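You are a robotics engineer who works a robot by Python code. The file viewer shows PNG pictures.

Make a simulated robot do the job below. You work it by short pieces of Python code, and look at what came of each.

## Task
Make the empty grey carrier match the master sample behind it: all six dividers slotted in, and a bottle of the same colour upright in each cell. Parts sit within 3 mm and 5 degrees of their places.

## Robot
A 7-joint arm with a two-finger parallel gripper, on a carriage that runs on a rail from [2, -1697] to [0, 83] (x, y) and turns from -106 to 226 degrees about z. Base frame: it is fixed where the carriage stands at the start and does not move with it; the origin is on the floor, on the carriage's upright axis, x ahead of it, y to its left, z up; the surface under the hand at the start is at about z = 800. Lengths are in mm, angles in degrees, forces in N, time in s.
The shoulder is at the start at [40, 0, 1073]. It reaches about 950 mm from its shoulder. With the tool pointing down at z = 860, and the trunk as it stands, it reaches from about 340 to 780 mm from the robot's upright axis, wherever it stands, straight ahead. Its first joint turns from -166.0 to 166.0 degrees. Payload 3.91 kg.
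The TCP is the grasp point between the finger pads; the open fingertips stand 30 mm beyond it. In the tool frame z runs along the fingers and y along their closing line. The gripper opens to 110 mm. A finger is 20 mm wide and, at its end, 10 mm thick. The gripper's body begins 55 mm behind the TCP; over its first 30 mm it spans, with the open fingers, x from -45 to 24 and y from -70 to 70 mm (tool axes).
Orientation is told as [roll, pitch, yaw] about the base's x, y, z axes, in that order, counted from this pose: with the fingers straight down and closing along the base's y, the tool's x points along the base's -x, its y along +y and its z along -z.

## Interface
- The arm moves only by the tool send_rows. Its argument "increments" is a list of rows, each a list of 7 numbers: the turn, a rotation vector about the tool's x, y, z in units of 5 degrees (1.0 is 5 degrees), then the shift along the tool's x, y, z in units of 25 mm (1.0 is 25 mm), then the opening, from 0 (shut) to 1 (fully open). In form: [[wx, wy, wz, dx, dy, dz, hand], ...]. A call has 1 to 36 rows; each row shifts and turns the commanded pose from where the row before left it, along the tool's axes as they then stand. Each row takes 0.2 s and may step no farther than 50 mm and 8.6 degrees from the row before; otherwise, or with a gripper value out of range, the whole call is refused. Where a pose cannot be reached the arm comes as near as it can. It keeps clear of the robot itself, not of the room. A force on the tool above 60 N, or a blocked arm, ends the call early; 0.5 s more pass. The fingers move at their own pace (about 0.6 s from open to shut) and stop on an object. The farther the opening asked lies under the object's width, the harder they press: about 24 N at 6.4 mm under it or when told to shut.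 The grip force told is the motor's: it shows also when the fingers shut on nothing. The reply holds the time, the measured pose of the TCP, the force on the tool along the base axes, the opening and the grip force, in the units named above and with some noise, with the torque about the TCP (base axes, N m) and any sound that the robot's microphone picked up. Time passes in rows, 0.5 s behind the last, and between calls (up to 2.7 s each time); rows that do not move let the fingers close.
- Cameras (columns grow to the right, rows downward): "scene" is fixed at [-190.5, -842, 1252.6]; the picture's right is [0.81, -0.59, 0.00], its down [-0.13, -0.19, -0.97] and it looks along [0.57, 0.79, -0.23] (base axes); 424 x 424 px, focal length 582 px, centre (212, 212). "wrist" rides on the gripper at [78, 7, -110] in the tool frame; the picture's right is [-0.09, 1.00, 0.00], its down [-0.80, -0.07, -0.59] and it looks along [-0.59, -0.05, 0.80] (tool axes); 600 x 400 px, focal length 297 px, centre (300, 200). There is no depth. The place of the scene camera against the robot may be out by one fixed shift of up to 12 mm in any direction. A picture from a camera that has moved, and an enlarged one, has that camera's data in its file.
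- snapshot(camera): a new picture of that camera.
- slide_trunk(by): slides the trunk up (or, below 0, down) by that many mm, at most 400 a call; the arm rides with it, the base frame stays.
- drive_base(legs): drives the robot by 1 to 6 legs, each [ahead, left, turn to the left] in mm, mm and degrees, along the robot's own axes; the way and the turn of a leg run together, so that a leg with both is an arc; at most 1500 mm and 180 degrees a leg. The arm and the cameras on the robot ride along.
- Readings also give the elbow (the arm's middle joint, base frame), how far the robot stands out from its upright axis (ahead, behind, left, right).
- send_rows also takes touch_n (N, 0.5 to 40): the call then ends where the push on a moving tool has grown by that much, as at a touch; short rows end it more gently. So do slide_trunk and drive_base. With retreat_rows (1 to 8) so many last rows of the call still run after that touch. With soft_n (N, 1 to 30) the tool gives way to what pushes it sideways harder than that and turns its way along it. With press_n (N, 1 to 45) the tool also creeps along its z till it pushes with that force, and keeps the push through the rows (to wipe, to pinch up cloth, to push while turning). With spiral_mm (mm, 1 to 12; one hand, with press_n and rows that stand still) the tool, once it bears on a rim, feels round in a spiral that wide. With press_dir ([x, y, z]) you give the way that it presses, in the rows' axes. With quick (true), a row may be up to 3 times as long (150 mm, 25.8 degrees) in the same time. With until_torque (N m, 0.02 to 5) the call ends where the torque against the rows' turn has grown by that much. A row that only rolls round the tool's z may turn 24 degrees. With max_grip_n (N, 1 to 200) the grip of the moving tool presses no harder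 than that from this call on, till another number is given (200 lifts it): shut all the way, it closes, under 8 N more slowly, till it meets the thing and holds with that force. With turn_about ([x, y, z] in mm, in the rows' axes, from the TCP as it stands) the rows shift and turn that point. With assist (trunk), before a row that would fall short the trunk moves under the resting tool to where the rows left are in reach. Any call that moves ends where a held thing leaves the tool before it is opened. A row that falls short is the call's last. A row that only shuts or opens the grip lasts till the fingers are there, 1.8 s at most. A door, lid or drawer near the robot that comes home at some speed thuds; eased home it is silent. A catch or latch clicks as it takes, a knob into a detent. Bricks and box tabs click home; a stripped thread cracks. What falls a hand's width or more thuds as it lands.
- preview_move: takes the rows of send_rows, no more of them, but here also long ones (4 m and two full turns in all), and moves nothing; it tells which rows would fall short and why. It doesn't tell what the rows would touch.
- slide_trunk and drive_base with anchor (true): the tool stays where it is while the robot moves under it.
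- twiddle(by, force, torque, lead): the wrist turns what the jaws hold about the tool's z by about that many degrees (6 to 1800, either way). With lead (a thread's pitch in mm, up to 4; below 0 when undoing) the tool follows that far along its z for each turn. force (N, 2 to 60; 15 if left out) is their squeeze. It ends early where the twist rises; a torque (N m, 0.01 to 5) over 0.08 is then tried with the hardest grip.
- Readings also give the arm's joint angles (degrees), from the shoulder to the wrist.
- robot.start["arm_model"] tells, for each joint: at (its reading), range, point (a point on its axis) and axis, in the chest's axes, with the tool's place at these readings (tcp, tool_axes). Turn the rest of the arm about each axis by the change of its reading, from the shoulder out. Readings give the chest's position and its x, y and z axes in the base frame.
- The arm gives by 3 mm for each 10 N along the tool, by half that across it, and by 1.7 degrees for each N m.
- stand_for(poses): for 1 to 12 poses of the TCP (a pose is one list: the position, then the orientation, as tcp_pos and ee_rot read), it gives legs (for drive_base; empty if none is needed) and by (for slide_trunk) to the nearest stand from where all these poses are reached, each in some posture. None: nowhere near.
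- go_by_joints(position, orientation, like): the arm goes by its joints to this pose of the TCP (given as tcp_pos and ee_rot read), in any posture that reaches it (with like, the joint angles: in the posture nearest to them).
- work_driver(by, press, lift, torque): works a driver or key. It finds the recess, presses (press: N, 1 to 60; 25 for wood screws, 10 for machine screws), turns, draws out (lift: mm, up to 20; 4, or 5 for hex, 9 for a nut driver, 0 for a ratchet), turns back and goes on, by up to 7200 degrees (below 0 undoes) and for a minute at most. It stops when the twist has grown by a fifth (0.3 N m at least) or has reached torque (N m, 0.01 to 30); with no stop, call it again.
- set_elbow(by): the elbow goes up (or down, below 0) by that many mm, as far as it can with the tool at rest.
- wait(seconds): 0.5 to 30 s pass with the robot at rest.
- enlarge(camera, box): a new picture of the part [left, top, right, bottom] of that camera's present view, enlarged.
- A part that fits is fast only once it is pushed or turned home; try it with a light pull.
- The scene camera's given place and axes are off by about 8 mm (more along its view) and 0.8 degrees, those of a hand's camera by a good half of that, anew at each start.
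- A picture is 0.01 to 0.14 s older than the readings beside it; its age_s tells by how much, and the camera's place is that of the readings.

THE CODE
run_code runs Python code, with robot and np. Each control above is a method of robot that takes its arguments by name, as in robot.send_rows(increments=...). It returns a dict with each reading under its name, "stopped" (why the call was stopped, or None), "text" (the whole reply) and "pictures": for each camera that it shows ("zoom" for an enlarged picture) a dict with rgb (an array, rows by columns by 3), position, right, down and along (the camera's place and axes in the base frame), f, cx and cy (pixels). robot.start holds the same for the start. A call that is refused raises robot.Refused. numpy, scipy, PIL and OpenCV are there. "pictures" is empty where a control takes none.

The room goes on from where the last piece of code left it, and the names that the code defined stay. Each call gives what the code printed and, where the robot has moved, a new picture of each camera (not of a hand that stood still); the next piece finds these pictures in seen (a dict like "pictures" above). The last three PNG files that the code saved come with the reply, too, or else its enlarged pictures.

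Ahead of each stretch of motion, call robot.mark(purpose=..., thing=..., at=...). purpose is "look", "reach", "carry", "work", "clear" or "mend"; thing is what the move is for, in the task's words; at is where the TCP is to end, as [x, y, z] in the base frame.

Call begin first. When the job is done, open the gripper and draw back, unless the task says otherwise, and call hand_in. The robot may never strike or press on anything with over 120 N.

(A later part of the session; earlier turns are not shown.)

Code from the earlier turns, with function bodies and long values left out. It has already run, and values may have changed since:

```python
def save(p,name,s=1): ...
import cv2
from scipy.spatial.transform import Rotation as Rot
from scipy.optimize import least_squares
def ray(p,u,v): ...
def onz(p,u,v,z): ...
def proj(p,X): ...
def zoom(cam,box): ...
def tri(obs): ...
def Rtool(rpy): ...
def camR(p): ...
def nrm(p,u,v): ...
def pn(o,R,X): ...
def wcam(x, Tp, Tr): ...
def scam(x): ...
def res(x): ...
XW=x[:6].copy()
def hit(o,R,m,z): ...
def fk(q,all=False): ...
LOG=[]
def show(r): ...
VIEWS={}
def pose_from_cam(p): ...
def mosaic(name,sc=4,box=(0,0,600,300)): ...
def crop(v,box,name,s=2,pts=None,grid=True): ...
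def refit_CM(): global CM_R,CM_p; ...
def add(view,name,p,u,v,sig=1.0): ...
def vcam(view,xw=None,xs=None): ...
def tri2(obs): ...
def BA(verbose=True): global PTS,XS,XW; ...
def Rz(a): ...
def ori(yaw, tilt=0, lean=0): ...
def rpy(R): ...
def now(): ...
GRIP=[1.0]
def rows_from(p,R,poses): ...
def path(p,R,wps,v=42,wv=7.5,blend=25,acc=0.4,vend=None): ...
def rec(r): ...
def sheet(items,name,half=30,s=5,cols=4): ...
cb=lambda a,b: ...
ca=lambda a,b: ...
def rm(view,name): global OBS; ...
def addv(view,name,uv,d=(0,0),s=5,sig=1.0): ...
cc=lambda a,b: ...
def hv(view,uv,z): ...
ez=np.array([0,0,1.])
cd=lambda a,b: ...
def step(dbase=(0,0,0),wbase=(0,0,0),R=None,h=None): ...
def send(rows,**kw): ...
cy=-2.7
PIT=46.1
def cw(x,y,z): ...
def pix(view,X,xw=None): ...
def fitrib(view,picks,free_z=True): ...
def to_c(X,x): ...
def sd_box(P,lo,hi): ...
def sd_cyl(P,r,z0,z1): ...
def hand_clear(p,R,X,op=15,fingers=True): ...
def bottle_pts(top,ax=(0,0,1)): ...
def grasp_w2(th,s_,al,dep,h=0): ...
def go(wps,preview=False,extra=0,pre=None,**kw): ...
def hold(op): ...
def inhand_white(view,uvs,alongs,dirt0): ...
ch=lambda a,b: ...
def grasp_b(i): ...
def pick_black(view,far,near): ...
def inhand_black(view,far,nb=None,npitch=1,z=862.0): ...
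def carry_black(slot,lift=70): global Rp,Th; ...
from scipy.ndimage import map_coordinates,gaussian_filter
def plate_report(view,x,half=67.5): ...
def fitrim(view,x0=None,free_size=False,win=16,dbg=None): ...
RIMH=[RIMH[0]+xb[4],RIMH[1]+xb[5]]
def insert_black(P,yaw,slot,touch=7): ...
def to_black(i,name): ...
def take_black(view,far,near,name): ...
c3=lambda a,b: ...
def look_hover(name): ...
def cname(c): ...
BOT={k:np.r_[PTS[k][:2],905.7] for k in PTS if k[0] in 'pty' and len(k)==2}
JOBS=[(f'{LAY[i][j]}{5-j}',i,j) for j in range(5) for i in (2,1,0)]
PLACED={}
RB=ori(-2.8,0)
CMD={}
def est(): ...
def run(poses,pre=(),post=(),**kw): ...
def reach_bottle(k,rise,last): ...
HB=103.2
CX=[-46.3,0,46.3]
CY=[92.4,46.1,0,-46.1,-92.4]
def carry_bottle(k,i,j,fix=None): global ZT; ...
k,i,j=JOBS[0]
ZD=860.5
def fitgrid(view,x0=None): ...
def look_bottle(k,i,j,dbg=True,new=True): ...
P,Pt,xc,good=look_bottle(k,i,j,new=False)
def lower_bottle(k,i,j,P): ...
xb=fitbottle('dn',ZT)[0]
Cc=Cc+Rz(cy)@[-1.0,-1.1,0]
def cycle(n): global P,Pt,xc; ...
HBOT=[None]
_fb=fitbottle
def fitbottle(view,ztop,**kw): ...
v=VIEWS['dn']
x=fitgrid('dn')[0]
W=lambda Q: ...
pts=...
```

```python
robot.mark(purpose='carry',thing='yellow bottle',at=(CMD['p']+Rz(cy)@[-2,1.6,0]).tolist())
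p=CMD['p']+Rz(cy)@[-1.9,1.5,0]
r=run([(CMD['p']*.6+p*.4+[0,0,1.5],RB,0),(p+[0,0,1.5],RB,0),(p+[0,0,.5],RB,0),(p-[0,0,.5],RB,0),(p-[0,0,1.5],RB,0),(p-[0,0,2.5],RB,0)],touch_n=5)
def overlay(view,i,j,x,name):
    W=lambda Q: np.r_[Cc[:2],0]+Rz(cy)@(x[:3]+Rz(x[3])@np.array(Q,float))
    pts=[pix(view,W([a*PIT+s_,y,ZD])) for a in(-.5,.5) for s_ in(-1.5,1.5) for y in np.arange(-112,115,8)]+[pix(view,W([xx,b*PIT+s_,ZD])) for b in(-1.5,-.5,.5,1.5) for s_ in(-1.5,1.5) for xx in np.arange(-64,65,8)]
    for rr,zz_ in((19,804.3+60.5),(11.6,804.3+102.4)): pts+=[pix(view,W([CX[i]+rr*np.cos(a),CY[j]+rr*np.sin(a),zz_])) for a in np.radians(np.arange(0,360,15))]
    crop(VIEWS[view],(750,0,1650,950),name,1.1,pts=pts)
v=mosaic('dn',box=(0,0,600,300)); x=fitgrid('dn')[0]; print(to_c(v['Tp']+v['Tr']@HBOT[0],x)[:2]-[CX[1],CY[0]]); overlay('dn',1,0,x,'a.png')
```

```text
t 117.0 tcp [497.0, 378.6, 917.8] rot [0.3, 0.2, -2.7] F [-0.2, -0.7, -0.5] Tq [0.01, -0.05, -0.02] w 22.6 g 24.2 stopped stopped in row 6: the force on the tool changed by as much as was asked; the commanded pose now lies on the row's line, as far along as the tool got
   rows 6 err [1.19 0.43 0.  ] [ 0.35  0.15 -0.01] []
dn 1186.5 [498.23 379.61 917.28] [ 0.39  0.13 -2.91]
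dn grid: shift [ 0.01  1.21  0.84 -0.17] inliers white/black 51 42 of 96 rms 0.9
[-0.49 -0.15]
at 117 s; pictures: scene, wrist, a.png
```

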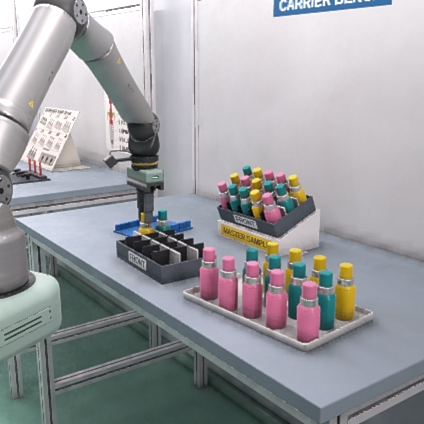

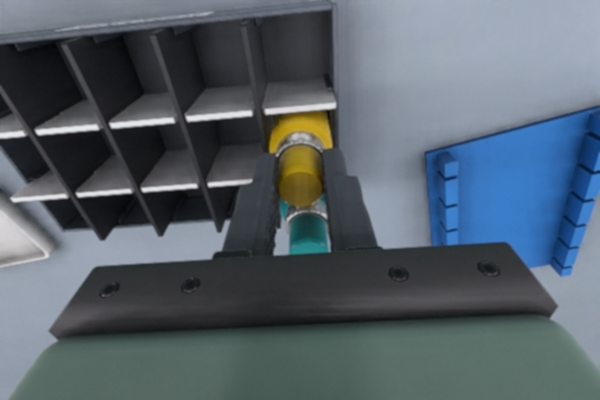

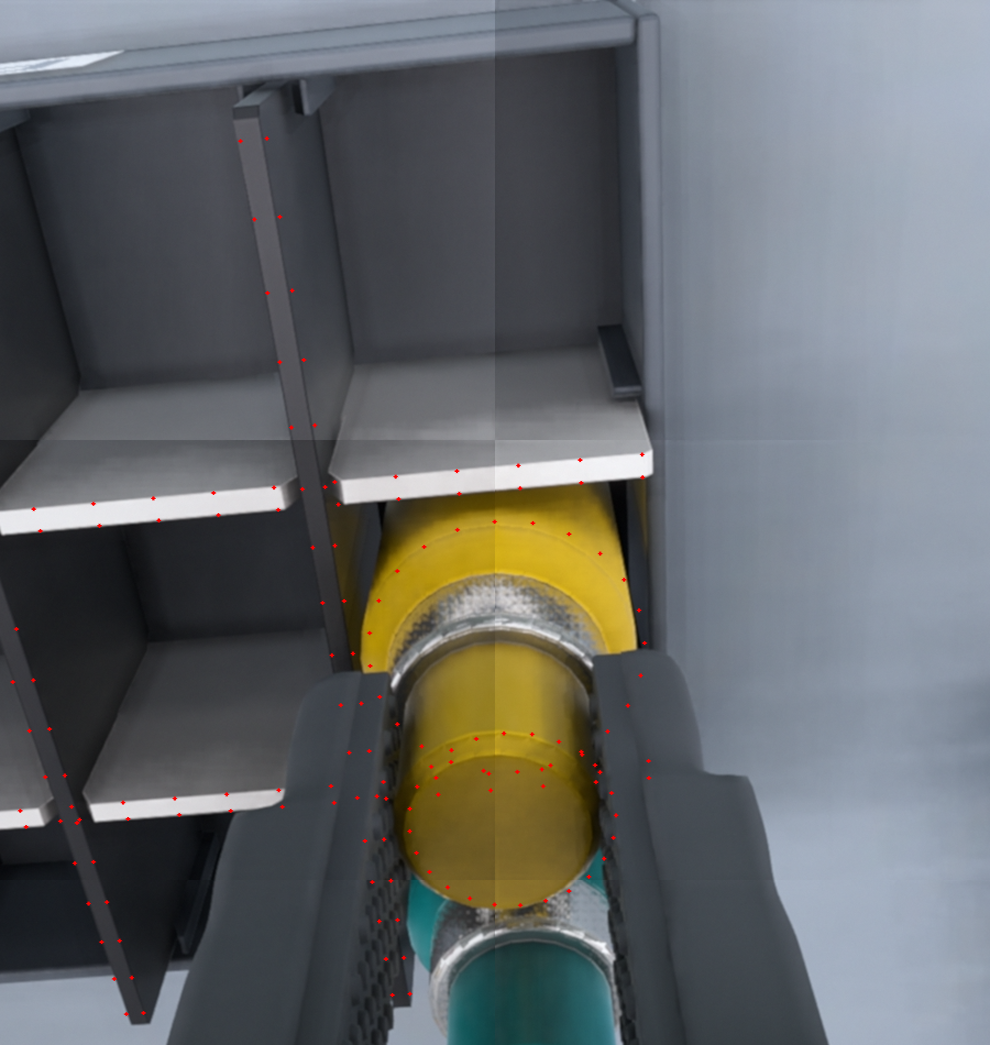

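```python
from scipy.ndimage import gaussian_filter1d
ZD=861.1
def fitcar(view,near=(0,0)):
    v=VIEWS[view]; rgb=v['rgb'].astype(np.float32); g=np.log(cv2.GaussianBlur(rgb.mean(2),(0,0),1.0)+10); gb=cv2.GaussianBlur(rgb[...,2],(0,0),.8)
    sat=(rgb.max(2)-rgb.min(2))/(rgb.max(2)+25)
    P=[];N=[];K_=[]
    for a in(-.5,.5):
        for j in range(5):
            for t in np.linspace(-15,15,7): P.append([a*PIT,(2-j)*PIT+t,ZD]);N.append([1,0,0]);K_.append(0)
    for b in(-1.5,-.5,.5,1.5):
        for i in range(3):
            for t in np.linspace(-16,16,7): P.append([(i-1)*PIT+t,b*PIT,ZD]);N.append([0,1,0]);K_.append(1)
    for sg in(1,-1):
        for t in np.linspace(-112,112,40): P.append([sg*RIMH[0],t,841]);N.append([sg,0,0]);K_.append(2)
        for t in np.linspace(-66,66,26): P.append([t,sg*RIMH[1],841]);N.append([0,sg,0]);K_.append(3)
    P=np.array(P);N=np.array(N,float);K_=np.array(K_); wt=1/np.sqrt(1+(np.hypot(*(P[:,:2]-near).T)/70)**2)
    oc=Rz(cy).T@(vcam(view)[0]-np.r_[Cc[:2],0]); vis=(K_<2)|(((P-oc)*N).sum(1)>1)
    W=lambda x,P: np.r_[Cc[:2],0]+(x[:3]+P@Rz(x[3]).T)@Rz(cy).T
    x=np.array([0,0,.4,-.08]); smp=lambda im,u: map_coordinates(im,[u[...,1]-.5,u[...,0]-.5],order=1,mode='nearest')
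    for w in(4,1.5,1.0):
        ss=np.arange(-w,w+.01,.05); X=W(x,P); Nw=N@Rz(cy+x[3]).T
        at=lambda d: pix(view,X[:,None]+(ss[None,:,None]+d)*Nw[:,None])
        rise=smp(g,at(-1.1))-smp(g,at(-1.9)); fall=smp(g,at(1.1))-smp(g,at(1.9))
        sc=np.where(np.minimum(rise,fall)>.03,np.sqrt(np.abs(rise*fall)),0)*(smp(sat,at(0))<.16)*(smp(sat,at(-2.2))<.2)*(smp(sat,at(2.2))<.2)
        o1,o2,i1=smp(gb,at(.35)),smp(gb,at(2.)),smp(gb,at(-.35))
        sr=np.clip((o1-i1)/o2,0,1)*(o2>130)*(np.abs(o1/o2-1)<.1)*(smp(sat,at(1.5))<.22)*(smp(sat,at(-1.2))<.25)*(w<4)
        sc=gaussian_filter1d(np.where(K_[:,None]<2,sc,sr),4,axis=1); k=sc.argmax(1); u=pix(view,X); m=at(0)[np.arange(len(k)),k]
        t=pix(view,X+np.cross(Nw,ez))-u; n=np.c_[t[:,1],-t[:,0]]; n/=np.linalg.norm(n,axis=1)[:,None]
        ok=vis&(sc.max(1)>.05)&(u[:,0]>20)&(u[:,0]<2380)&(u[:,1]>20)&(u[:,1]<1062-(u[:,0]-400)*.056-25)&~((np.abs(u[:,0]-1200)<190)&(u[:,1]>580))
        f=lambda y: np.r_[(((pix(view,W(y,P))-m)*n).sum(1)*wt)[ok],(y[2]-.4)*3,(y[3]+.08)*10,y[:2]*.05]
        S=least_squares(f,x,loss='soft_l1',f_scale=1.5); x=S.x
    rr=S.fun[:-4]/wt[ok]; inl=np.abs(rr)<5; cnt=[int((inl&(K_[ok]==c)).sum()) for c in range(4)]
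    print('  ',view,'carrier shift',x,'inliers',cnt,'rms',np.sqrt((rr[inl]**2).mean()).round(2))
    return x,(cnt[0]+cnt[2]>=8 and cnt[1]+cnt[3]>=8)
for nm in('R','hov','dn'): x,_=fitcar(nm,(0,92))
print(to_c(v['Tp']+v['Tr']@HBOT[0],x)[:2]-[CX[1],CY[0]])
def inhand_xy(xb,zt):
    # remove the depth error of the silhouette fit along the line of sight
    o=wcam(XW,np.zeros(3),np.eye(3))[0]; dz=zt-xb[4]; return np.array([xb[2]-dz*(o[0]-19)/(zt+HB-o[2])*0.8,xb[3],zt+HB])
def run(poses,pre=(),post=(),blend=0.0,**kw):
    rows=list(pre)+rows_from(CMD['p'],CMD['R'],poses)+list(post)
    r=robot.send_rows(increments=rows,**kw); GRIP[0]=rows[-1][6]; LOG.append(r)
    if poses: CMD['p'],CMD['R']=poses[-1][0].copy(),poses[-1][1]
    q,Q=est(); e=q-CMD['p']; w=Rot.from_matrix(Q@CMD['R'].T).as_rotvec()
    if r['stopped']: CMD['p'][2]=q[2]; e[2]=0
    CMD['p']=CMD['p']+blend*e; CMD['R']=Rot.from_rotvec(blend*w).as_matrix()@CMD['R']
    print('   t',r['t'],'rows',len(rows),'at',q,'err',e,np.degrees(w),'F',r['wrist_force'],'w',r['width'],(r['stopped'] or '')[:18],[l for l in r['text'].split('\n') if any(s in l.lower() for s in('sound','heard','reach'))]); return r
FINAL={}
def cycle(n):
    global HB_,P
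    k,i,j=JOBS[n]; print('==',k,'->',i,j); ctr=np.array([CX[i],CY[j]])
    r=reach_bottle(k,34,'bottle just set in its cell')
    if r['stopped']: return False
    mosaic('gr',box=(150,0,450,300)); xb,na=_fb('gr',est()[0][2]-906.3)
    if np.abs(xb[:2]).max()>4.5 or na<8: print('check grasp'); crop(VIEWS['gr'],(600,0,1800,1000),'a.png',0.8); return False
    fix=RB@[0,xb[1]*.6,0] if abs(xb[1])>2 else None
    if not carry_bottle(k,i,j,fix): return False
    return place(n)
def place(n):
    global HB_,P
    k,i,j=JOBS[n]; ctr=np.array([CX[i],CY[j]])
    v=mosaic('hov',box=(0,0,600,300)); x,good=fitcar('hov',ctr); xb,na=_fb('hov',ZT); HB_=inhand_xy(xb,ZT)
    P=to_c(v['Tp']+v['Tr']@HB_,x); off=P[:2]-ctr; print('   hover off centre',off,'z',P[2].round(1))
    if not good or na<10 or np.abs(off).max()>6 or np.abs(xb[:2]-xb[2:4]).max()>2.5: print('check hover'); overlay('hov',i,j,x,'a.png'); return False
    e=est()[0]-CMD['p']; d=Rz(cy)@np.r_[-off,0]; d[:2]+=0.55*np.clip(e[:2],-2.5,2.5); d[0]-=0.3
    p=CMD['p']+d; zfl=804.3+HB+ZT; tot=p[2]-(zfl+5); m=int(np.ceil((tot-6)/5)); dz=[2,4]+[(tot-6)/m]*m
    r=run([(p-[0,0,s_],RB,0) for s_ in np.cumsum(dz)],touch_n=6,blend=.3)
    if r['stopped']: print('stopped early'); v=mosaic('dn'); overlay('dn',i,j,fitcar('dn',ctr)[0],'a.png'); return False
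    return settle(n)
def settle(n):
    k,i,j=JOBS[n]; ctr=np.array([CX[i],CY[j]]); zfl=804.3+HB+ZT
    v=mosaic('dn',box=(0,0,600,300)); x,good=fitcar('dn',ctr); off=to_c(v['Tp']+v['Tr']@HB_,x)[:2]-ctr; print('   low off centre',off)
    if not good or np.abs(off).max()>3.5: overlay('dn',i,j,x,'a.png'); return False
    d=Rz(cy)@np.r_[-off*.85,0] if np.linalg.norm(off)>.7 else np.zeros(3); p=CMD['p']+d
    r=run([(p-[0,0,s_],RB,0) for s_ in (1,2.7,4.2,5.7,7,8.3)],touch_n=5,blend=.2)
    dzf=est()[0][2]-zfl
    v=mosaic('dn',box=(0,0,600,300)); x,good=fitcar('dn',ctr); off=to_c(v['Tp']+v['Tr']@HB_,x)[:2]-ctr; print('   FINAL off centre',off,'height',round(dzf,1)); overlay('dn',i,j,x,'a.png')
    ok=bool(r['stopped']) and abs(dzf)<3 and np.linalg.norm(off)<1.9
    PLACED[k]=cw(CX[i],CY[j],907); BOT.pop(k,None); FINAL[(i,j)]=off
    return ok
print(cycle(2)); save(zoom('scene',[115,185,215,285]),'c.png',2)
```

```text
R carrier shift [ 0.21  0.08  0.06 -0.19] inliers [59, 57, 62, 31] rms 0.8
   hov carrier shift [-0.47  0.28  0.09  0.  ] inliers [63, 58, 22, 26] rms 0.93
   dn carrier shift [ 0.16  1.   -0.07 -0.09] inliers [53, 43, 17, 17] rms 1.14
[-0.51  0.07]
== p5 -> 0 0
   t 117.8 rows 1 at [496.72 378.71 917.83] err [ 0.06 -0.06  0.29] [-0.21  0.05 -0.01] F [-0.1, -0.1, 0.9] w 32.4  []
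   clearance 4.2
   t 120.9 rows 13 at [454.45  51.22 915.98] err [ 0.19  1.59 -1.72] [-0.24  0.08 -0.51] F [-0.3, 0.1, 0.0] w 35.8  []
gr 1186.5 [454.5   51.14 915.85] [-0.19  0.13 -3.33]
gr bottle top [ 1.09 -1.07  7.91] bottom [ 0.19 -0.47] inliers arc/sides/cap 27 26 19 rms 0.46
   t 121.6 rows 2 at [454.52  51.21 915.99] err [ 0.26  1.57 -1.71] [-0.17  0.06 -0.52] F [-0.1, -0.1, 0.0] w 22.8  []
   side clearance 11.2 lowest over carrier 868.5 (0, 0)
   t 124.5 rows 13 at [449.53 380.76 981.26] err [-2.19 -1.5  -0.22] [-0.27  0.14 -0.48] F [-0.2, 0.3, -0.5] w 22.8  []
hov 1186.5 [449.36 380.21 981.63] [-0.24  0.15 -3.27]
   hov carrier shift [-1.16 -0.19  0.35 -0.1 ] inliers [48, 30, 16, 23] rms 0.82
hov bottle top [ 2.21 -0.1   6.08] bottom [ 1.12 -0.36] inliers arc/sides/cap 27 26 18 rms 0.84
   hover off centre [-1.86 -2.89] z 868.3
   t 127.5 rows 13 at [452.52 385.   919.23] err [ 0.31  0.77 -3.05] [-0.3   0.17 -0.51] F [-0.7, 0.2, -0.6] w 22.8  []
dn 1186.5 [452.84 384.7  919.17] [-0.32  0.2  -3.33]
   dn carrier shift [-0.25 -0.2   0.11 -0.16] inliers [49, 27, 0, 17] rms 1.03
   low off centre [0.3  1.59]
   t 129.2 rows 6 at [451.82 382.99 917.03] err [-0.16 -0.13  0.  ] [0.02 0.19 0.23] F [-0.2, -0.3, 0.3] w 22.8 stopped in row 6:  []
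dn 1186.5 [451.64 382.69 917.86] [-0.07  0.18 -2.65]
   dn carrier shift [-0.86 -0.6   1.05 -0.05] inliers [49, 23, 0, 19] rms 0.95
   FINAL off centre [0.03 0.48] height -0.3
True
at 129 s; pictures: scene, wrist, a.png, c.png
```

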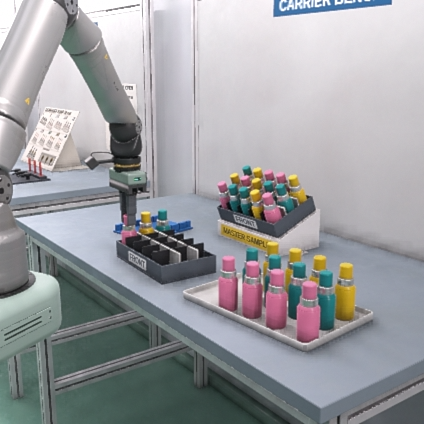

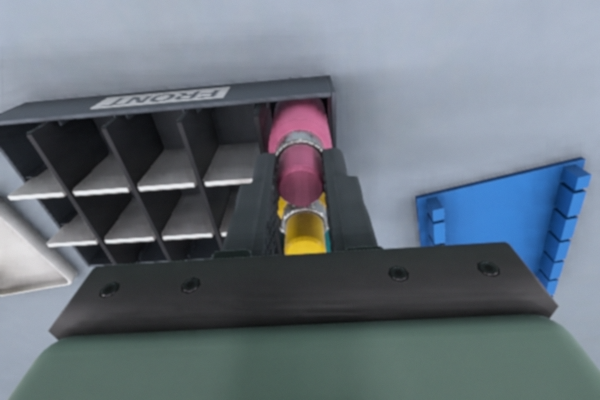

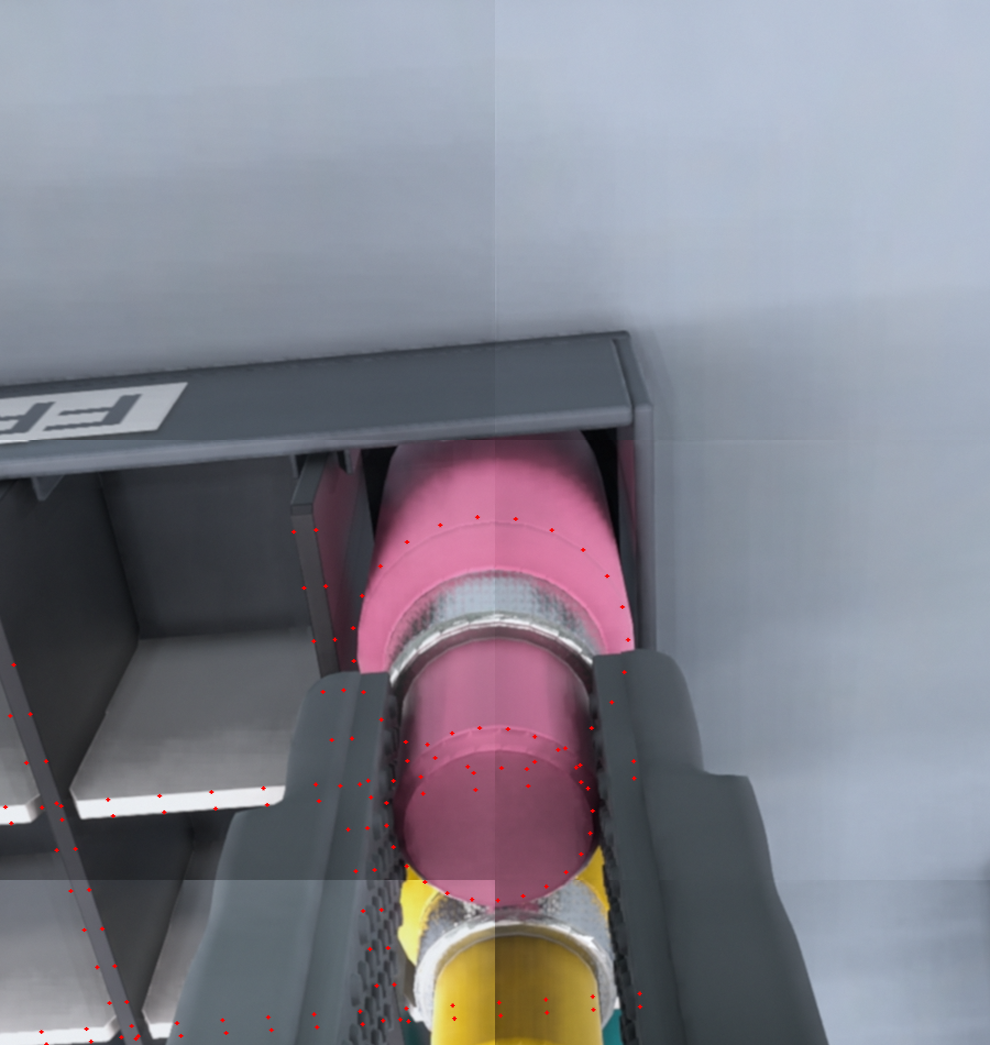

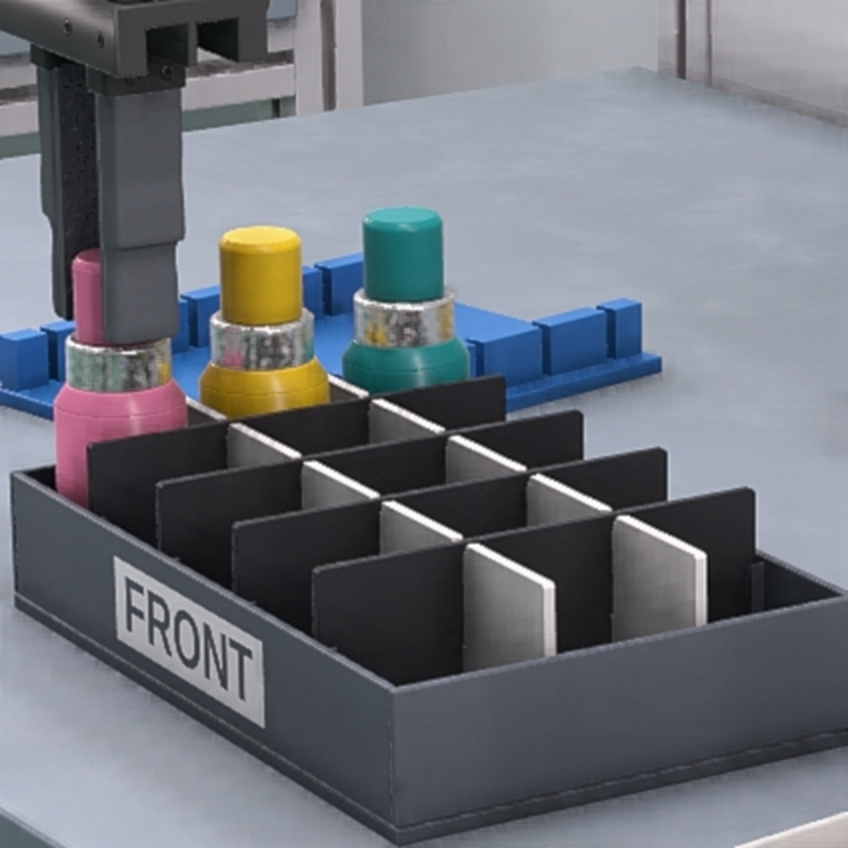

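```python
Cc=Cc+Rz(cy)@[-0.5,0,0]
def place(n):
    global HB_,P
    k,i,j=JOBS[n]; ctr=np.array([CX[i],CY[j]])
    v=mosaic('hov',box=(0,0,600,300)); x,good=fitcar('hov',ctr); xb,na=_fb('hov',ZT); HB_=inhand_xy(xb,ZT); VIEWS[f'hov{n}']=v
    P=to_c(v['Tp']+v['Tr']@HB_,x); off=P[:2]-ctr; print('   hover off centre',off,'z',P[2].round(1))
    if not good or na<10 or np.abs(off).max()>6 or np.abs(xb[:2]-xb[2:4]).max()>2.5: print('check hover'); overlay('hov',i,j,x,'a.png'); return False
    e=est()[0]-CMD['p']; d=Rz(cy)@np.r_[-off,0]; d[:2]+=0.65*np.clip(e[:2],-2.5,2.5); d[0]-=0.2
    p=CMD['p']+d; zfl=804.3+HB+ZT; tot=p[2]-(zfl+6); m=int(np.ceil((tot-6)/5)); dz=[2,4]+[(tot-6)/m]*m
    r=run([(p-[0,0,s_],RB,0) for s_ in np.cumsum(dz)],touch_n=6,blend=.3)
    if r['stopped']: print('stopped early'); v=mosaic('dn'); overlay('dn',i,j,fitcar('dn',ctr)[0],'a.png'); return False
    return settle(n)
def settle(n):
    k,i,j=JOBS[n]; ctr=np.array([CX[i],CY[j]]); zfl=804.3+HB+ZT
    v=mosaic('dn',box=(0,0,600,300)); x,good=fitcar('dn',ctr); off=to_c(v['Tp']+v['Tr']@HB_,x)[:2]-ctr; print('   low off centre',off)
    if not good or np.abs(off).max()>3.5: overlay('dn',i,j,x,'a.png'); return False
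    d=Rz(cy)@np.r_[-off*.85,0] if np.linalg.norm(off)>.7 else np.zeros(3); p=CMD['p']+d; tot=p[2]-zfl+4
    r=run([(p-[0,0,s_*tot],RB,0) for s_ in (.13,.34,.53,.7,.86,1)],touch_n=5,blend=.2)
    dzf=est()[0][2]-zfl
    v=mosaic('dn',box=(0,0,600,300)); x,good=fitcar('dn',ctr); off=to_c(v['Tp']+v['Tr']@HB_,x)[:2]-ctr; print('   FINAL off centre',off,'height',round(dzf,1)); overlay('dn',i,j,x,'a.png')
    ok=(bool(r['stopped']) or r['wrist_force'][2]>2) and abs(dzf)<3 and np.linalg.norm(off)<1.9
    PLACED[k]=cw(CX[i],CY[j],907); BOT.pop(k,None); FINAL[(i,j)]=off
    return ok
print(cycle(3)); save(zoom('scene',[115,185,215,285]),'c.png',2)
crop(VIEWS['hov'],(600,0,1900,1000),'b.png',.8)
```

```text
== y4 -> 2 1
   t 129.7 rows 1 at [451.82 383.1  917.03] err [-0.13 -0.   -0.  ] [0.02 0.15 0.18] F [-0.7, 1.0, 0.2] w 33.1  []
   clearance 4.7
   t 133.2 rows 15 at [578.76   1.69 919.37] err [-0.99 -1.19  1.67] [ 0.14 -0.08 -0.29] F [-0.4, -0.5, -0.3] w 37.6  []
gr 1186.5 [579.21   1.47 918.74] [ 0.18 -0.04 -3.07]
gr bottle top [ 0.59  1.28 10.89] bottom [-0.08  1.2 ] inliers arc/sides/cap 27 26 19 rms 0.48
   t 133.9 rows 2 at [578.76   1.57 919.37] err [-0.99 -1.3   1.67] [ 0.11 -0.08 -0.29] F [-0.4, 0.1, -0.4] w 22.9  []
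   side clearance 12.4 lowest over carrier 868.5 (0, 0)
   t 137.0 rows 13 at [540.32 329.98 985.33] err [-1.21 -1.69  0.46] [ 0.13 -0.09 -0.27] F [-0.2, 0.5, -0.8] w 22.9  []
hov 1186.5 [540.15 329.77 985.56] [ 0.16 -0.06 -3.05]
   hov carrier shift [-0.14  0.43  0.55 -0.  ] inliers [58, 38, 23, 24] rms 1.0
hov bottle top [1.52 0.1  9.41] bottom [0.68 1.27] inliers arc/sides/cap 27 26 19 rms 0.62
   hover off centre [-0.88 -0.8 ] z 868.6
   t 139.9 rows 13 at [541.59 331.82 926.79] err [0.12 0.49 0.12] [ 0.08  0.04 -0.25] F [-0.2, 1.1, -0.8] w 22.9  []
dn 1186.5 [541.77 331.34 926.58] [ 0.05  0.08 -3.  ]
   dn carrier shift [-0.1  -0.19 -0.18  0.08] inliers [55, 34, 17, 20] rms 1.23
   low off centre [0.41 1.19]
   t 141.9 rows 6 at [540.87 330.45 919.54] err [-0.24 -0.04  0.  ] [ 0.1  -0.09 -0.3 ] F [0.5, 0.2, 0.7] w 22.9 stopped in row 6:  []
dn 1186.5 [541.05 330.09 919.88] [ 0.1  -0.07 -3.09]
   dn carrier shift [0.2  0.36 0.48 0.01] inliers [57, 33, 18, 20] rms 1.39
   FINAL off centre [-0.31 -0.49] height -1.1
True
at 142 s; pictures: scene, wrist, a.png, c.png, b.png
```

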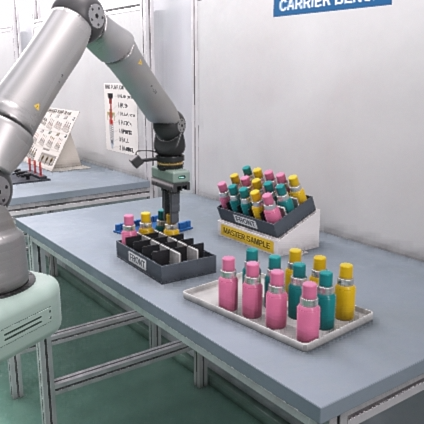

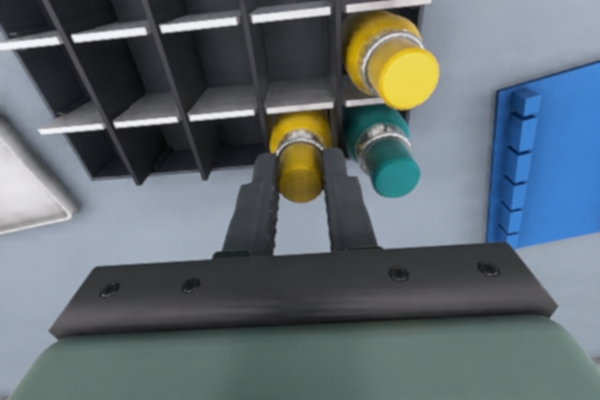

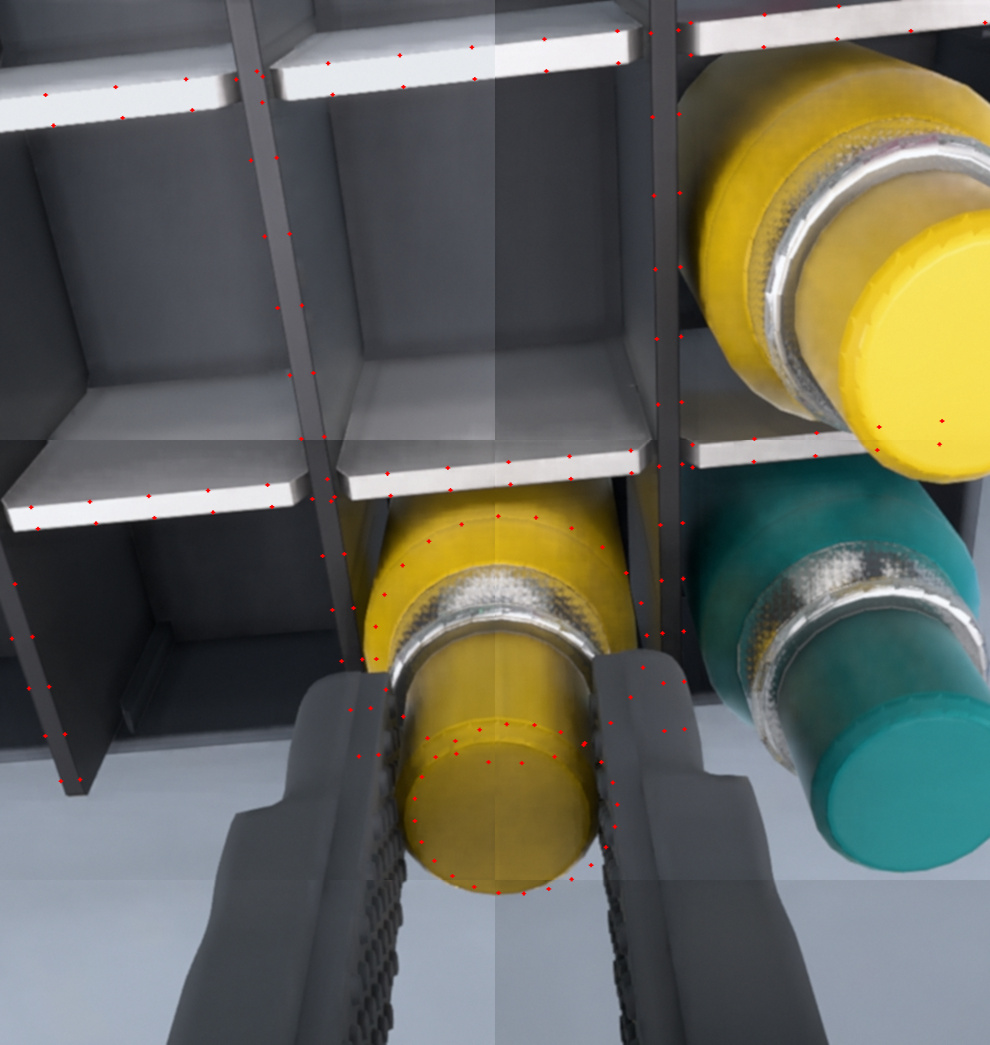

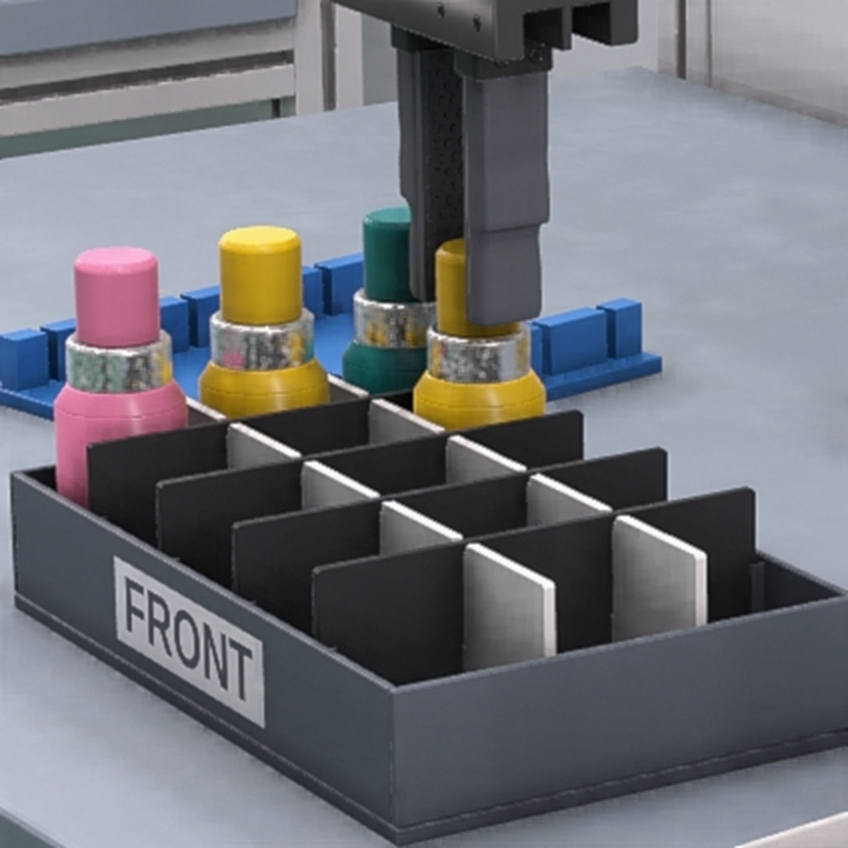

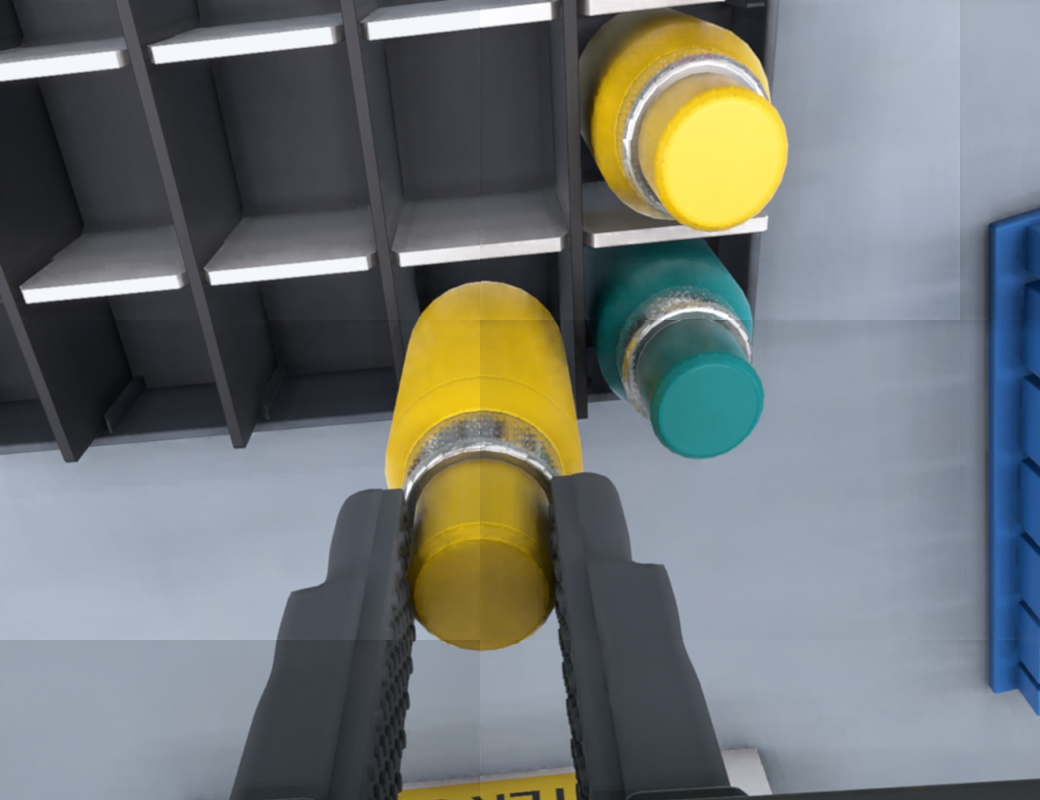

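```python
x,_=fitcar('hov3',(0,92))
for (i,j),u in {(1,0):(722,159),(2,0):(707,406)}.items():
    print(i,j,[to_c(hv('hov3',(600+u[0]/.8,u[1]/.8),z_+x[2]),x)[:2]-[CX[i],CY[j]] for z_ in (905,906.5)])
ok=cycle(4)
if ok: ok=cycle(5)
print(ok); save(zoom('scene',[115,185,215,285]),'c.png',2)
```

```text
hov3 carrier shift [-0.14  0.41  0.43  0.01] inliers [58, 38, 23, 24] rms 1.0
1 0 [array([-0.07, -0.01]), array([-0.35, -0.34])]
2 0 [array([ 1.35, -0.43]), array([ 0.69, -0.76])]
== p4 -> 1 1
   t 142.5 rows 1 at [540.49 330.51 919.54] err [-0.58  0.03  0.  ] [-0.16  0.13  0.13] F [0.4, -0.6, 0.0] w 32.5  []
   clearance 4.4
   t 145.5 rows 14 at [450.78 -20.91 917.74] err [ 0.35 -3.12  0.04] [-0.19  0.16  0.2 ] F [-0.6, -0.1, 0.4] w 35.7  []
gr 1186.5 [451.57 -20.83 916.98] [-0.19  0.1  -2.71]
gr bottle top [3.32 2.72 7.93] bottom [2.03 2.83] inliers arc/sides/cap 27 26 19 rms 0.49
   t 146.4 rows 3 at [451.09 -17.46 916.69] err [ 0.58 -1.29 -1.01] [-0.21  0.16  0.23] F [-0.5, 0.7, -0.1] w 22.8  []
   side clearance 11.3 lowest over carrier 868.5 (0, 0)
   t 149.5 rows 14 at [496.51 333.6  980.92] err [ 1.22 -0.26 -1.28] [-0.23  0.15  0.19] F [0.1, 0.3, -0.9] w 22.8  []
hov 1186.5 [497.41 333.4  980.93] [-0.27  0.07 -2.72]
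   hov carrier shift [ 0.34 -0.09  0.65 -0.06] inliers [56, 40, 16, 35] rms 1.16
hov bottle top [3.84 0.18 8.  ] bottom [2.83 0.13] inliers arc/sides/cap 27 26 19 rms 0.65
   hover off centre [-0.65 -0.67] z 866.6
   t 152.5 rows 13 at [496.71 334.14 925.01] err [ 0.14 -0.18  1.02] [-0.21  0.15  0.19] F [0.2, -0.6, -1.3] w 22.8  []
dn 1186.5 [497.11 334.19 925.12] [-0.23  0.08 -2.72]
   dn carrier shift [ 0.3   0.47  1.25 -0.03] inliers [51, 35, 13, 27] rms 1.38
   low off centre [-0.94 -0.37]
   t 154.2 rows 6 at [498.41 334.12 918.85] err [ 0.99 -0.42  0.  ] [-0.2   0.1   0.24] F [0.1, 0.2, 0.6] w 22.8 stopped in row 6:  []
dn 1186.5 [498.01 334.54 919.71] [-0.21  0.09 -2.62]
   dn carrier shift [-0.11  1.13  1.52  0.04] inliers [50, 34, 13, 27] rms 1.38
   FINAL off centre [ 0.38 -0.61] height 0.9
== t4 -> 0 1
   t 154.8 rows 1 at [498.3  334.07 918.85] err [ 0.69 -0.39 -0.  ] [-0.16  0.08  0.19] F [-0.4, 0.0, -0.9] w 32.6  []
   clearance 4.9
   t 157.8 rows 13 at [518.28  -4.23 916.13] err [-1.89 -0.82 -1.57] [ 0.14 -0.12  0.21] F [-0.4, 0.3, -0.8] w 35.6  []
gr 1186.5 [518.37  -4.27 916.25] [ 0.18 -0.13 -2.58]
gr bottle top [-1.58  1.08  8.74] bottom [-1.86  0.98] inliers arc/sides/cap 27 26 18 rms 0.58
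   t 158.5 rows 2 at [518.19  -4.16 916.18] err [-1.98 -0.74 -1.52] [ 0.12 -0.12  0.21] F [0.3, 0.0, 0.5] w 22.9  []
   side clearance 9.8 lowest over carrier 868.5 (0, 0)
   t 161.6 rows 13 at [450.1  335.96 980.79] err [ 1.06 -0.07 -0.89] [ 0.1  -0.    0.15] F [0.4, -0.6, -0.5] w 22.9  []
hov 1186.5 [450.59 336.82 980.99] [ 0.09  0.   -2.69]
   hov carrier shift [ 1.38  1.01  0.8  -0.03] inliers [37, 22, 12, 16] rms 1.07
hov bottle top [-0.18  0.16  6.54] bottom [-1.07  0.93] inliers arc/sides/cap 27 24 14 rms 0.63
   hover off centre [1.95 0.94] z 867.0
   t 164.5 rows 13 at [446.06 334.05 923.23] err [-1.47 -1.09 -0.26] [0.06 0.01 0.17] F [-0.5, -0.6, -0.3] w 22.9  []
dn 1186.5 [446.33 334.3  923.05] [ 0.01  0.03 -2.67]
   dn carrier shift [-0.25  0.77  0.35 -0.11] inliers [35, 13, 0, 24] rms 1.09
   low off centre [-0.69 -1.78]
   t 166.3 rows 6 at [448.17 335.97 916.86] err [ 0.41 -0.33  0.  ] [ 0.13 -0.11  0.22] F [-0.1, 0.0, -0.1] w 22.9 stopped in row 6:  []
dn 1186.5 [447.93 336.23 916.83] [ 0.16 -0.11 -2.55]
   dn carrier shift [-0.34  0.48  0.21  0.06] inliers [37, 14, 0, 25] rms 1.18
   FINAL off centre [1.33 0.97] height -0.6
True
at 166 s; pictures: scene, wrist, a.png, c.png
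```

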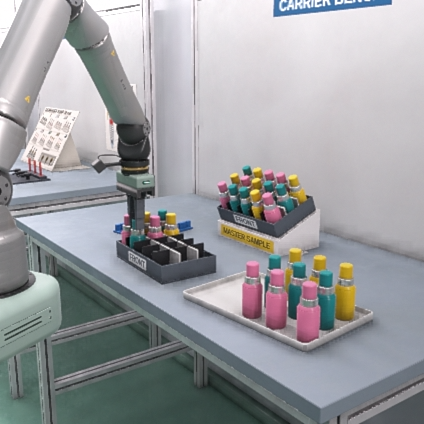

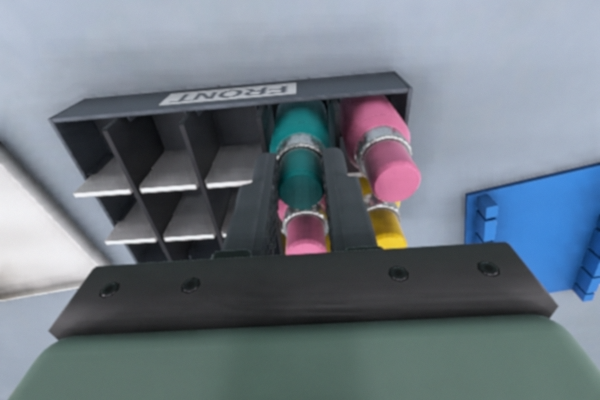

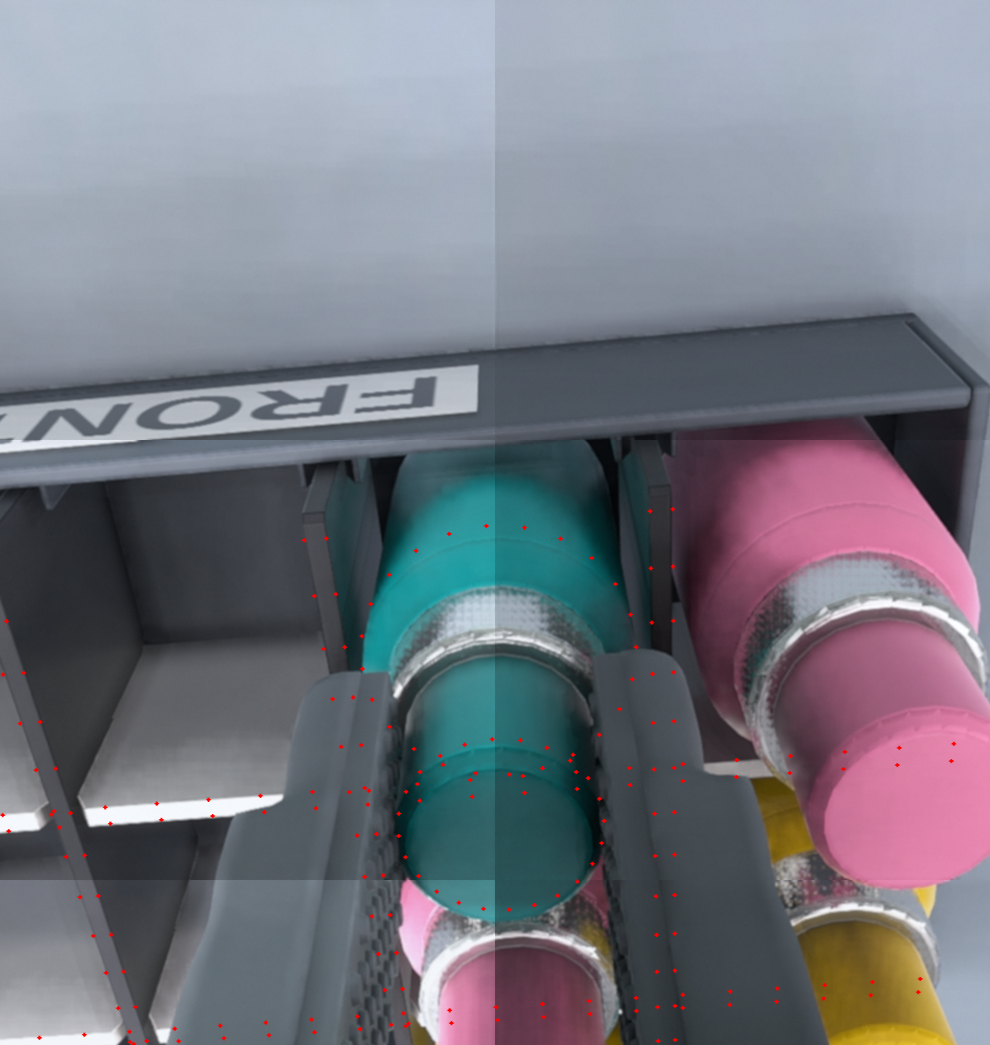

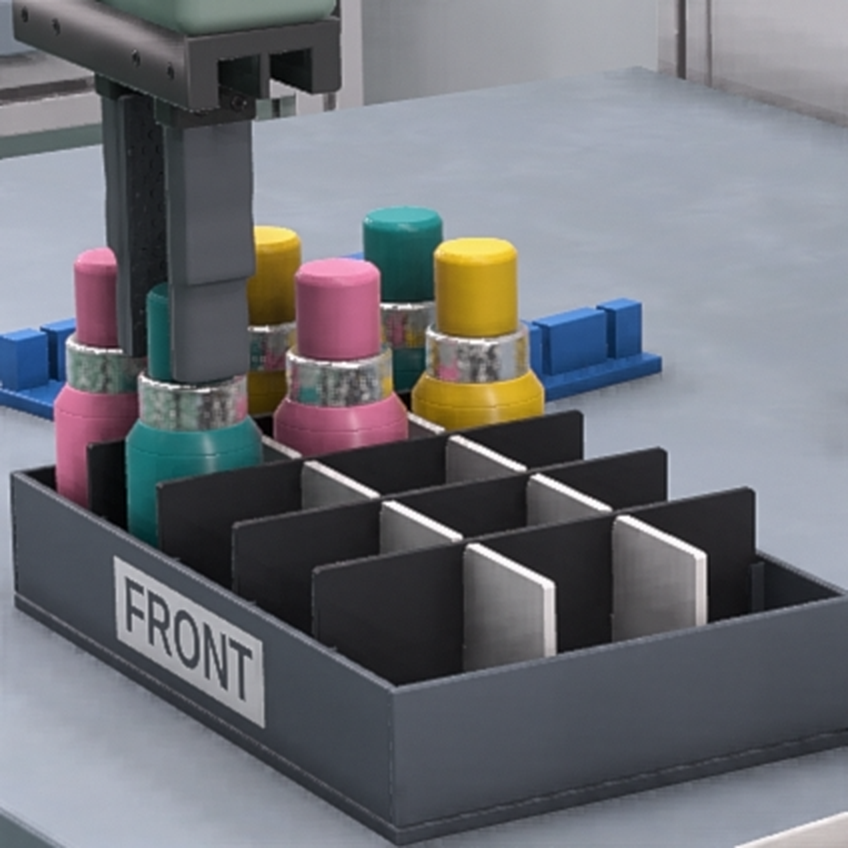

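```python
Cc=Cc+Rz(cy)@[0,0.3,0]
def settle(n):
    k,i,j=JOBS[n]; ctr=np.array([CX[i],CY[j]]); zfl=804.3+HB+ZT
    v=mosaic('dn',box=(0,0,600,300)); x,good=fitcar('dn',ctr); off=to_c(v['Tp']+v['Tr']@HB_,x)[:2]-ctr; print('   low off centre',off)
    if not good or np.abs(off).max()>3.5: overlay('dn',i,j,x,'a.png'); return False
    e=est()[0]-CMD['p']; e[2]=0
    d=Rz(cy)@np.r_[-(off+[.2,0])*.8,0]+0.7*e; p=CMD['p']+d; tot=p[2]-zfl+4.5
    r=run([(p-[0,0,s_*tot],RB,0) for s_ in (.13,.34,.53,.7,.86,1)],touch_n=5,blend=.2)
    dzf=est()[0][2]-zfl
    v=mosaic('dn',box=(0,0,600,300)); x,good=fitcar('dn',ctr); off=to_c(v['Tp']+v['Tr']@HB_,x)[:2]-ctr; print('   FINAL off centre',off,'height',round(dzf,1)); overlay('dn',i,j,x,'a.png')
    ok=(bool(r['stopped']) or r['wrist_force'][2]>2) and abs(dzf)<3 and np.linalg.norm(off)<1.9
    PLACED[k]=cw(CX[i],CY[j],907); BOT.pop(k,None); FINAL[(i,j)]=off
    return ok
for n in (6,7,8):
    ok=cycle(n)
    if not ok: break
print(n,ok); save(zoom('scene',[115,185,215,285]),'c.png',2)
```

```text
== p3 -> 2 2
   t 166.9 rows 1 at [448.52 335.46 917.11] err [ 0.69 -0.77  0.24] [ 0.06 -0.17 -0.32] F [0.8, -0.1, -0.2] w 32.6  []
   clearance 5.4
   t 170.2 rows 15 at [467.53 -70.85 916.57] err [ 0.92 -1.44 -1.13] [-0.1   0.12 -0.25] F [-0.6, -0.6, 0.1] w 36.7  []
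gr 1186.5 [467.56 -71.3  916.74] [-0.1   0.13 -3.1 ]
gr bottle top [2.44 2.37 6.88] bottom [1.44 2.34] inliers arc/sides/cap 27 26 19 rms 0.55
   t 171.1 rows 3 at [466.16 -69.07 916.52] err [-0.52 -1.09 -1.18] [-0.09  0.03 -0.25] F [0.6, -0.3, 0.3] w 22.8  []
   side clearance 10.8 lowest over carrier 868.5 (0, 0)
   t 174.3 rows 14 at [542.27 283.72 982.32] err [ 2.9  -2.21  0.3 ] [ 0.16 -0.12  0.21] F [0.0, -0.3, -1.1] w 22.8  []
hov 1186.5 [542.45 283.73 981.85] [ 0.13 -0.12 -2.58]
   hov carrier shift [0.21 0.29 0.37 0.07] inliers [41, 25, 17, 11] rms 1.49
hov bottle top [2.98 0.09 6.71] bottom [2.02 1.14] inliers arc/sides/cap 27 26 19 rms 0.68
   hover off centre [ 1.98 -1.  ] z 868.0
   t 177.4 rows 13 at [539.77 286.41 923.32] err [ 0.89  0.83 -0.51] [ 0.19 -0.12  0.19] F [-0.6, -0.3, -0.4] w 22.8  []
dn 1186.5 [540.04 286.42 923.73] [ 0.2  -0.12 -2.62]
   dn carrier shift [0.24 0.63 0.53 0.05] inliers [48, 19, 13, 22] rms 1.65
   low off centre [-0.59  1.39]
   t 179.3 rows 6 at [540.87 283.46 917.05] err [ 1.03 -1.65  0.  ] [ 0.14 -0.09  0.17] F [-0.5, -0.1, -0.9] w 22.8 stopped in row 6:  []
dn 1186.5 [540.84 282.82 916.59] [ 0.08 -0.08 -2.67]
   dn carrier shift [ 0.35 -1.47 -0.19  0.01] inliers [47, 19, 15, 22] rms 1.65
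   FINAL off centre [ 0.19 -0.27] height -0.8
== y3 -> 1 2
   t 179.8 rows 1 at [540.63 284.44 917.21] err [ 0.58 -0.34  0.16] [ 0.04 -0.15 -0.42] F [-0.4, 0.4, -0.4] w 32.6  []
   clearance 4.5
   t 182.8 rows 13 at [584.38 -57.3  916.67] err [-1.36 -0.21 -1.03] [-0.05 -0.23 -0.1 ] F [0.6, 1.3, 0.3] w 36.6  []
gr 1186.5 [584.17 -57.59 916.44] [-0.07 -0.17 -2.9 ]
gr bottle top [-0.32  1.61  8.23] bottom [-0.95  1.81] inliers arc/sides/cap 27 26 19 rms 0.58
   t 183.6 rows 2 at [584.5  -57.13 916.58] err [-1.25 -0.04 -1.12] [-0.14 -0.19 -0.05] F [-0.2, 0.5, -1.4] w 22.6  []
   side clearance 10.8 lowest over carrier 868.5 (0, 45)
   t 186.7 rows 14 at [492.93 286.98 979.93] err [-0.2  -1.12 -2.16] [ 0.08  0.1  -0.05] F [0.5, 0.1, -0.2] w 22.6  []
hov 1186.5 [492.75 286.66 979.35] [ 0.04  0.1  -2.89]
   hov carrier shift [-0.92 -0.33 -0.64  0.17] inliers [48, 30, 9, 21] rms 1.49
hov bottle top [0.74 0.14 6.92] bottom [-0.04  1.23] inliers arc/sides/cap 27 26 18 rms 0.54
   hover off centre [1.22 0.18] z 866.4
   t 189.7 rows 13 at [492.28 285.85 923.12] err [ 0.71 -1.4  -0.76] [ 0.1   0.1  -0.03] F [0.1, -0.1, -0.5] w 22.6  []
dn 1186.5 [492.66 285.71 923.64] [ 0.1   0.11 -2.86]
   dn carrier shift [ 1.14 -0.02  0.24  0.16] inliers [44, 21, 7, 28] rms 1.76
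   low off centre [-0.89 -0.97]
   t 191.6 rows 6 at [491.77 287.56 917.88] err [-0.95  0.67  0.  ] [ 0.07  0.13 -0.01] F [0.3, -0.3, 0.0] w 22.6 stopped in row 6:  []
dn 1186.5 [492.53 287.53 918.07] [ 0.02  0.17 -2.82]
   dn carrier shift [0.38 0.72 1.05 0.21] inliers [42, 20, 8, 27] rms 1.57
   FINAL off centre [-0.46 -0.05] height -0.0
== t3 -> 0 2
   t 192.2 rows 1 at [491.76 286.66 916.84] err [-0.76 -0.37 -1.04] [ 0.05 -0.02 -0.04] F [0.1, 0.1, -1.1] w 32.4  []
   clearance 4.5
   t 195.0 rows 13 at [527.19 -63.63 915.68] err [ 1.06 -0.39 -2.02] [ 0.23 -0.04  0.07] F [-0.3, -0.2, -0.4] w 36.8  []
gr 1186.5 [527.69 -63.37 916.65] [ 0.15 -0.05 -2.77]
gr bottle top [1.3  0.62 9.04] bottom [1.02 0.39] inliers arc/sides/cap 27 26 18 rms 0.55
   t 195.8 rows 2 at [527.07 -63.58 915.95] err [ 0.94 -0.34 -1.75] [ 0.15 -0.1   0.07] F [0.1, 0.0, -1.0] w 22.9  []
   side clearance 9.7 lowest over carrier 868.5 (0, 0)
   t 199.1 rows 14 at [446.02 288.51 981.05] err [-0.86 -1.77 -0.4 ] [ 0.26 -0.11  0.02] F [0.4, -0.7, 0.0] w 22.9  []
hov 1186.5 [446.44 288.32 981.39] [ 0.22 -0.09 -2.87]
   hov carrier shift [ 1.88 -2.37 -4.22 -0.04] inliers [30, 14, 0, 24] rms 1.48
hov bottle top [2.42 0.2  7.62] bottom [1.78 0.5 ] inliers arc/sides/cap 27 26 15 rms 0.55
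   hover off centre [-3.36  1.3 ] z 872.7
   t 202.0 rows 13 at [448.38 287.22 922.29] err [-1.04 -0.46 -0.96] [ 0.15 -0.    0.03] F [0.0, 0.1, -1.6] w 22.9  []
dn 1186.5 [448.95 287.73 922.58] [ 0.09  0.01 -2.84]
   dn carrier shift [ 2.42 -1.76 -3.19  0.15] inliers [28, 11, 0, 15] rms 2.4
   low off centre [-1.55  0.13]
   t 203.7 rows 6 at [449.23 286.12 917.42] err [-0.44 -1.04  0.  ] [ 0.14 -0.15  0.08] F [0.2, -0.1, -0.1] w 22.9 stopped in row 6:  []
dn 1186.5 [449.85 286.44 918.25] [ 0.09 -0.19 -2.73]
   dn carrier shift [ 1.91 -2.32 -1.89  0.2 ] inliers [29, 8, 0, 23] rms 2.05
   FINAL off centre [ 0.31 -0.55] height 0.2
8 True
at 204 s; pictures: scene, wrist, a.png, c.png
```

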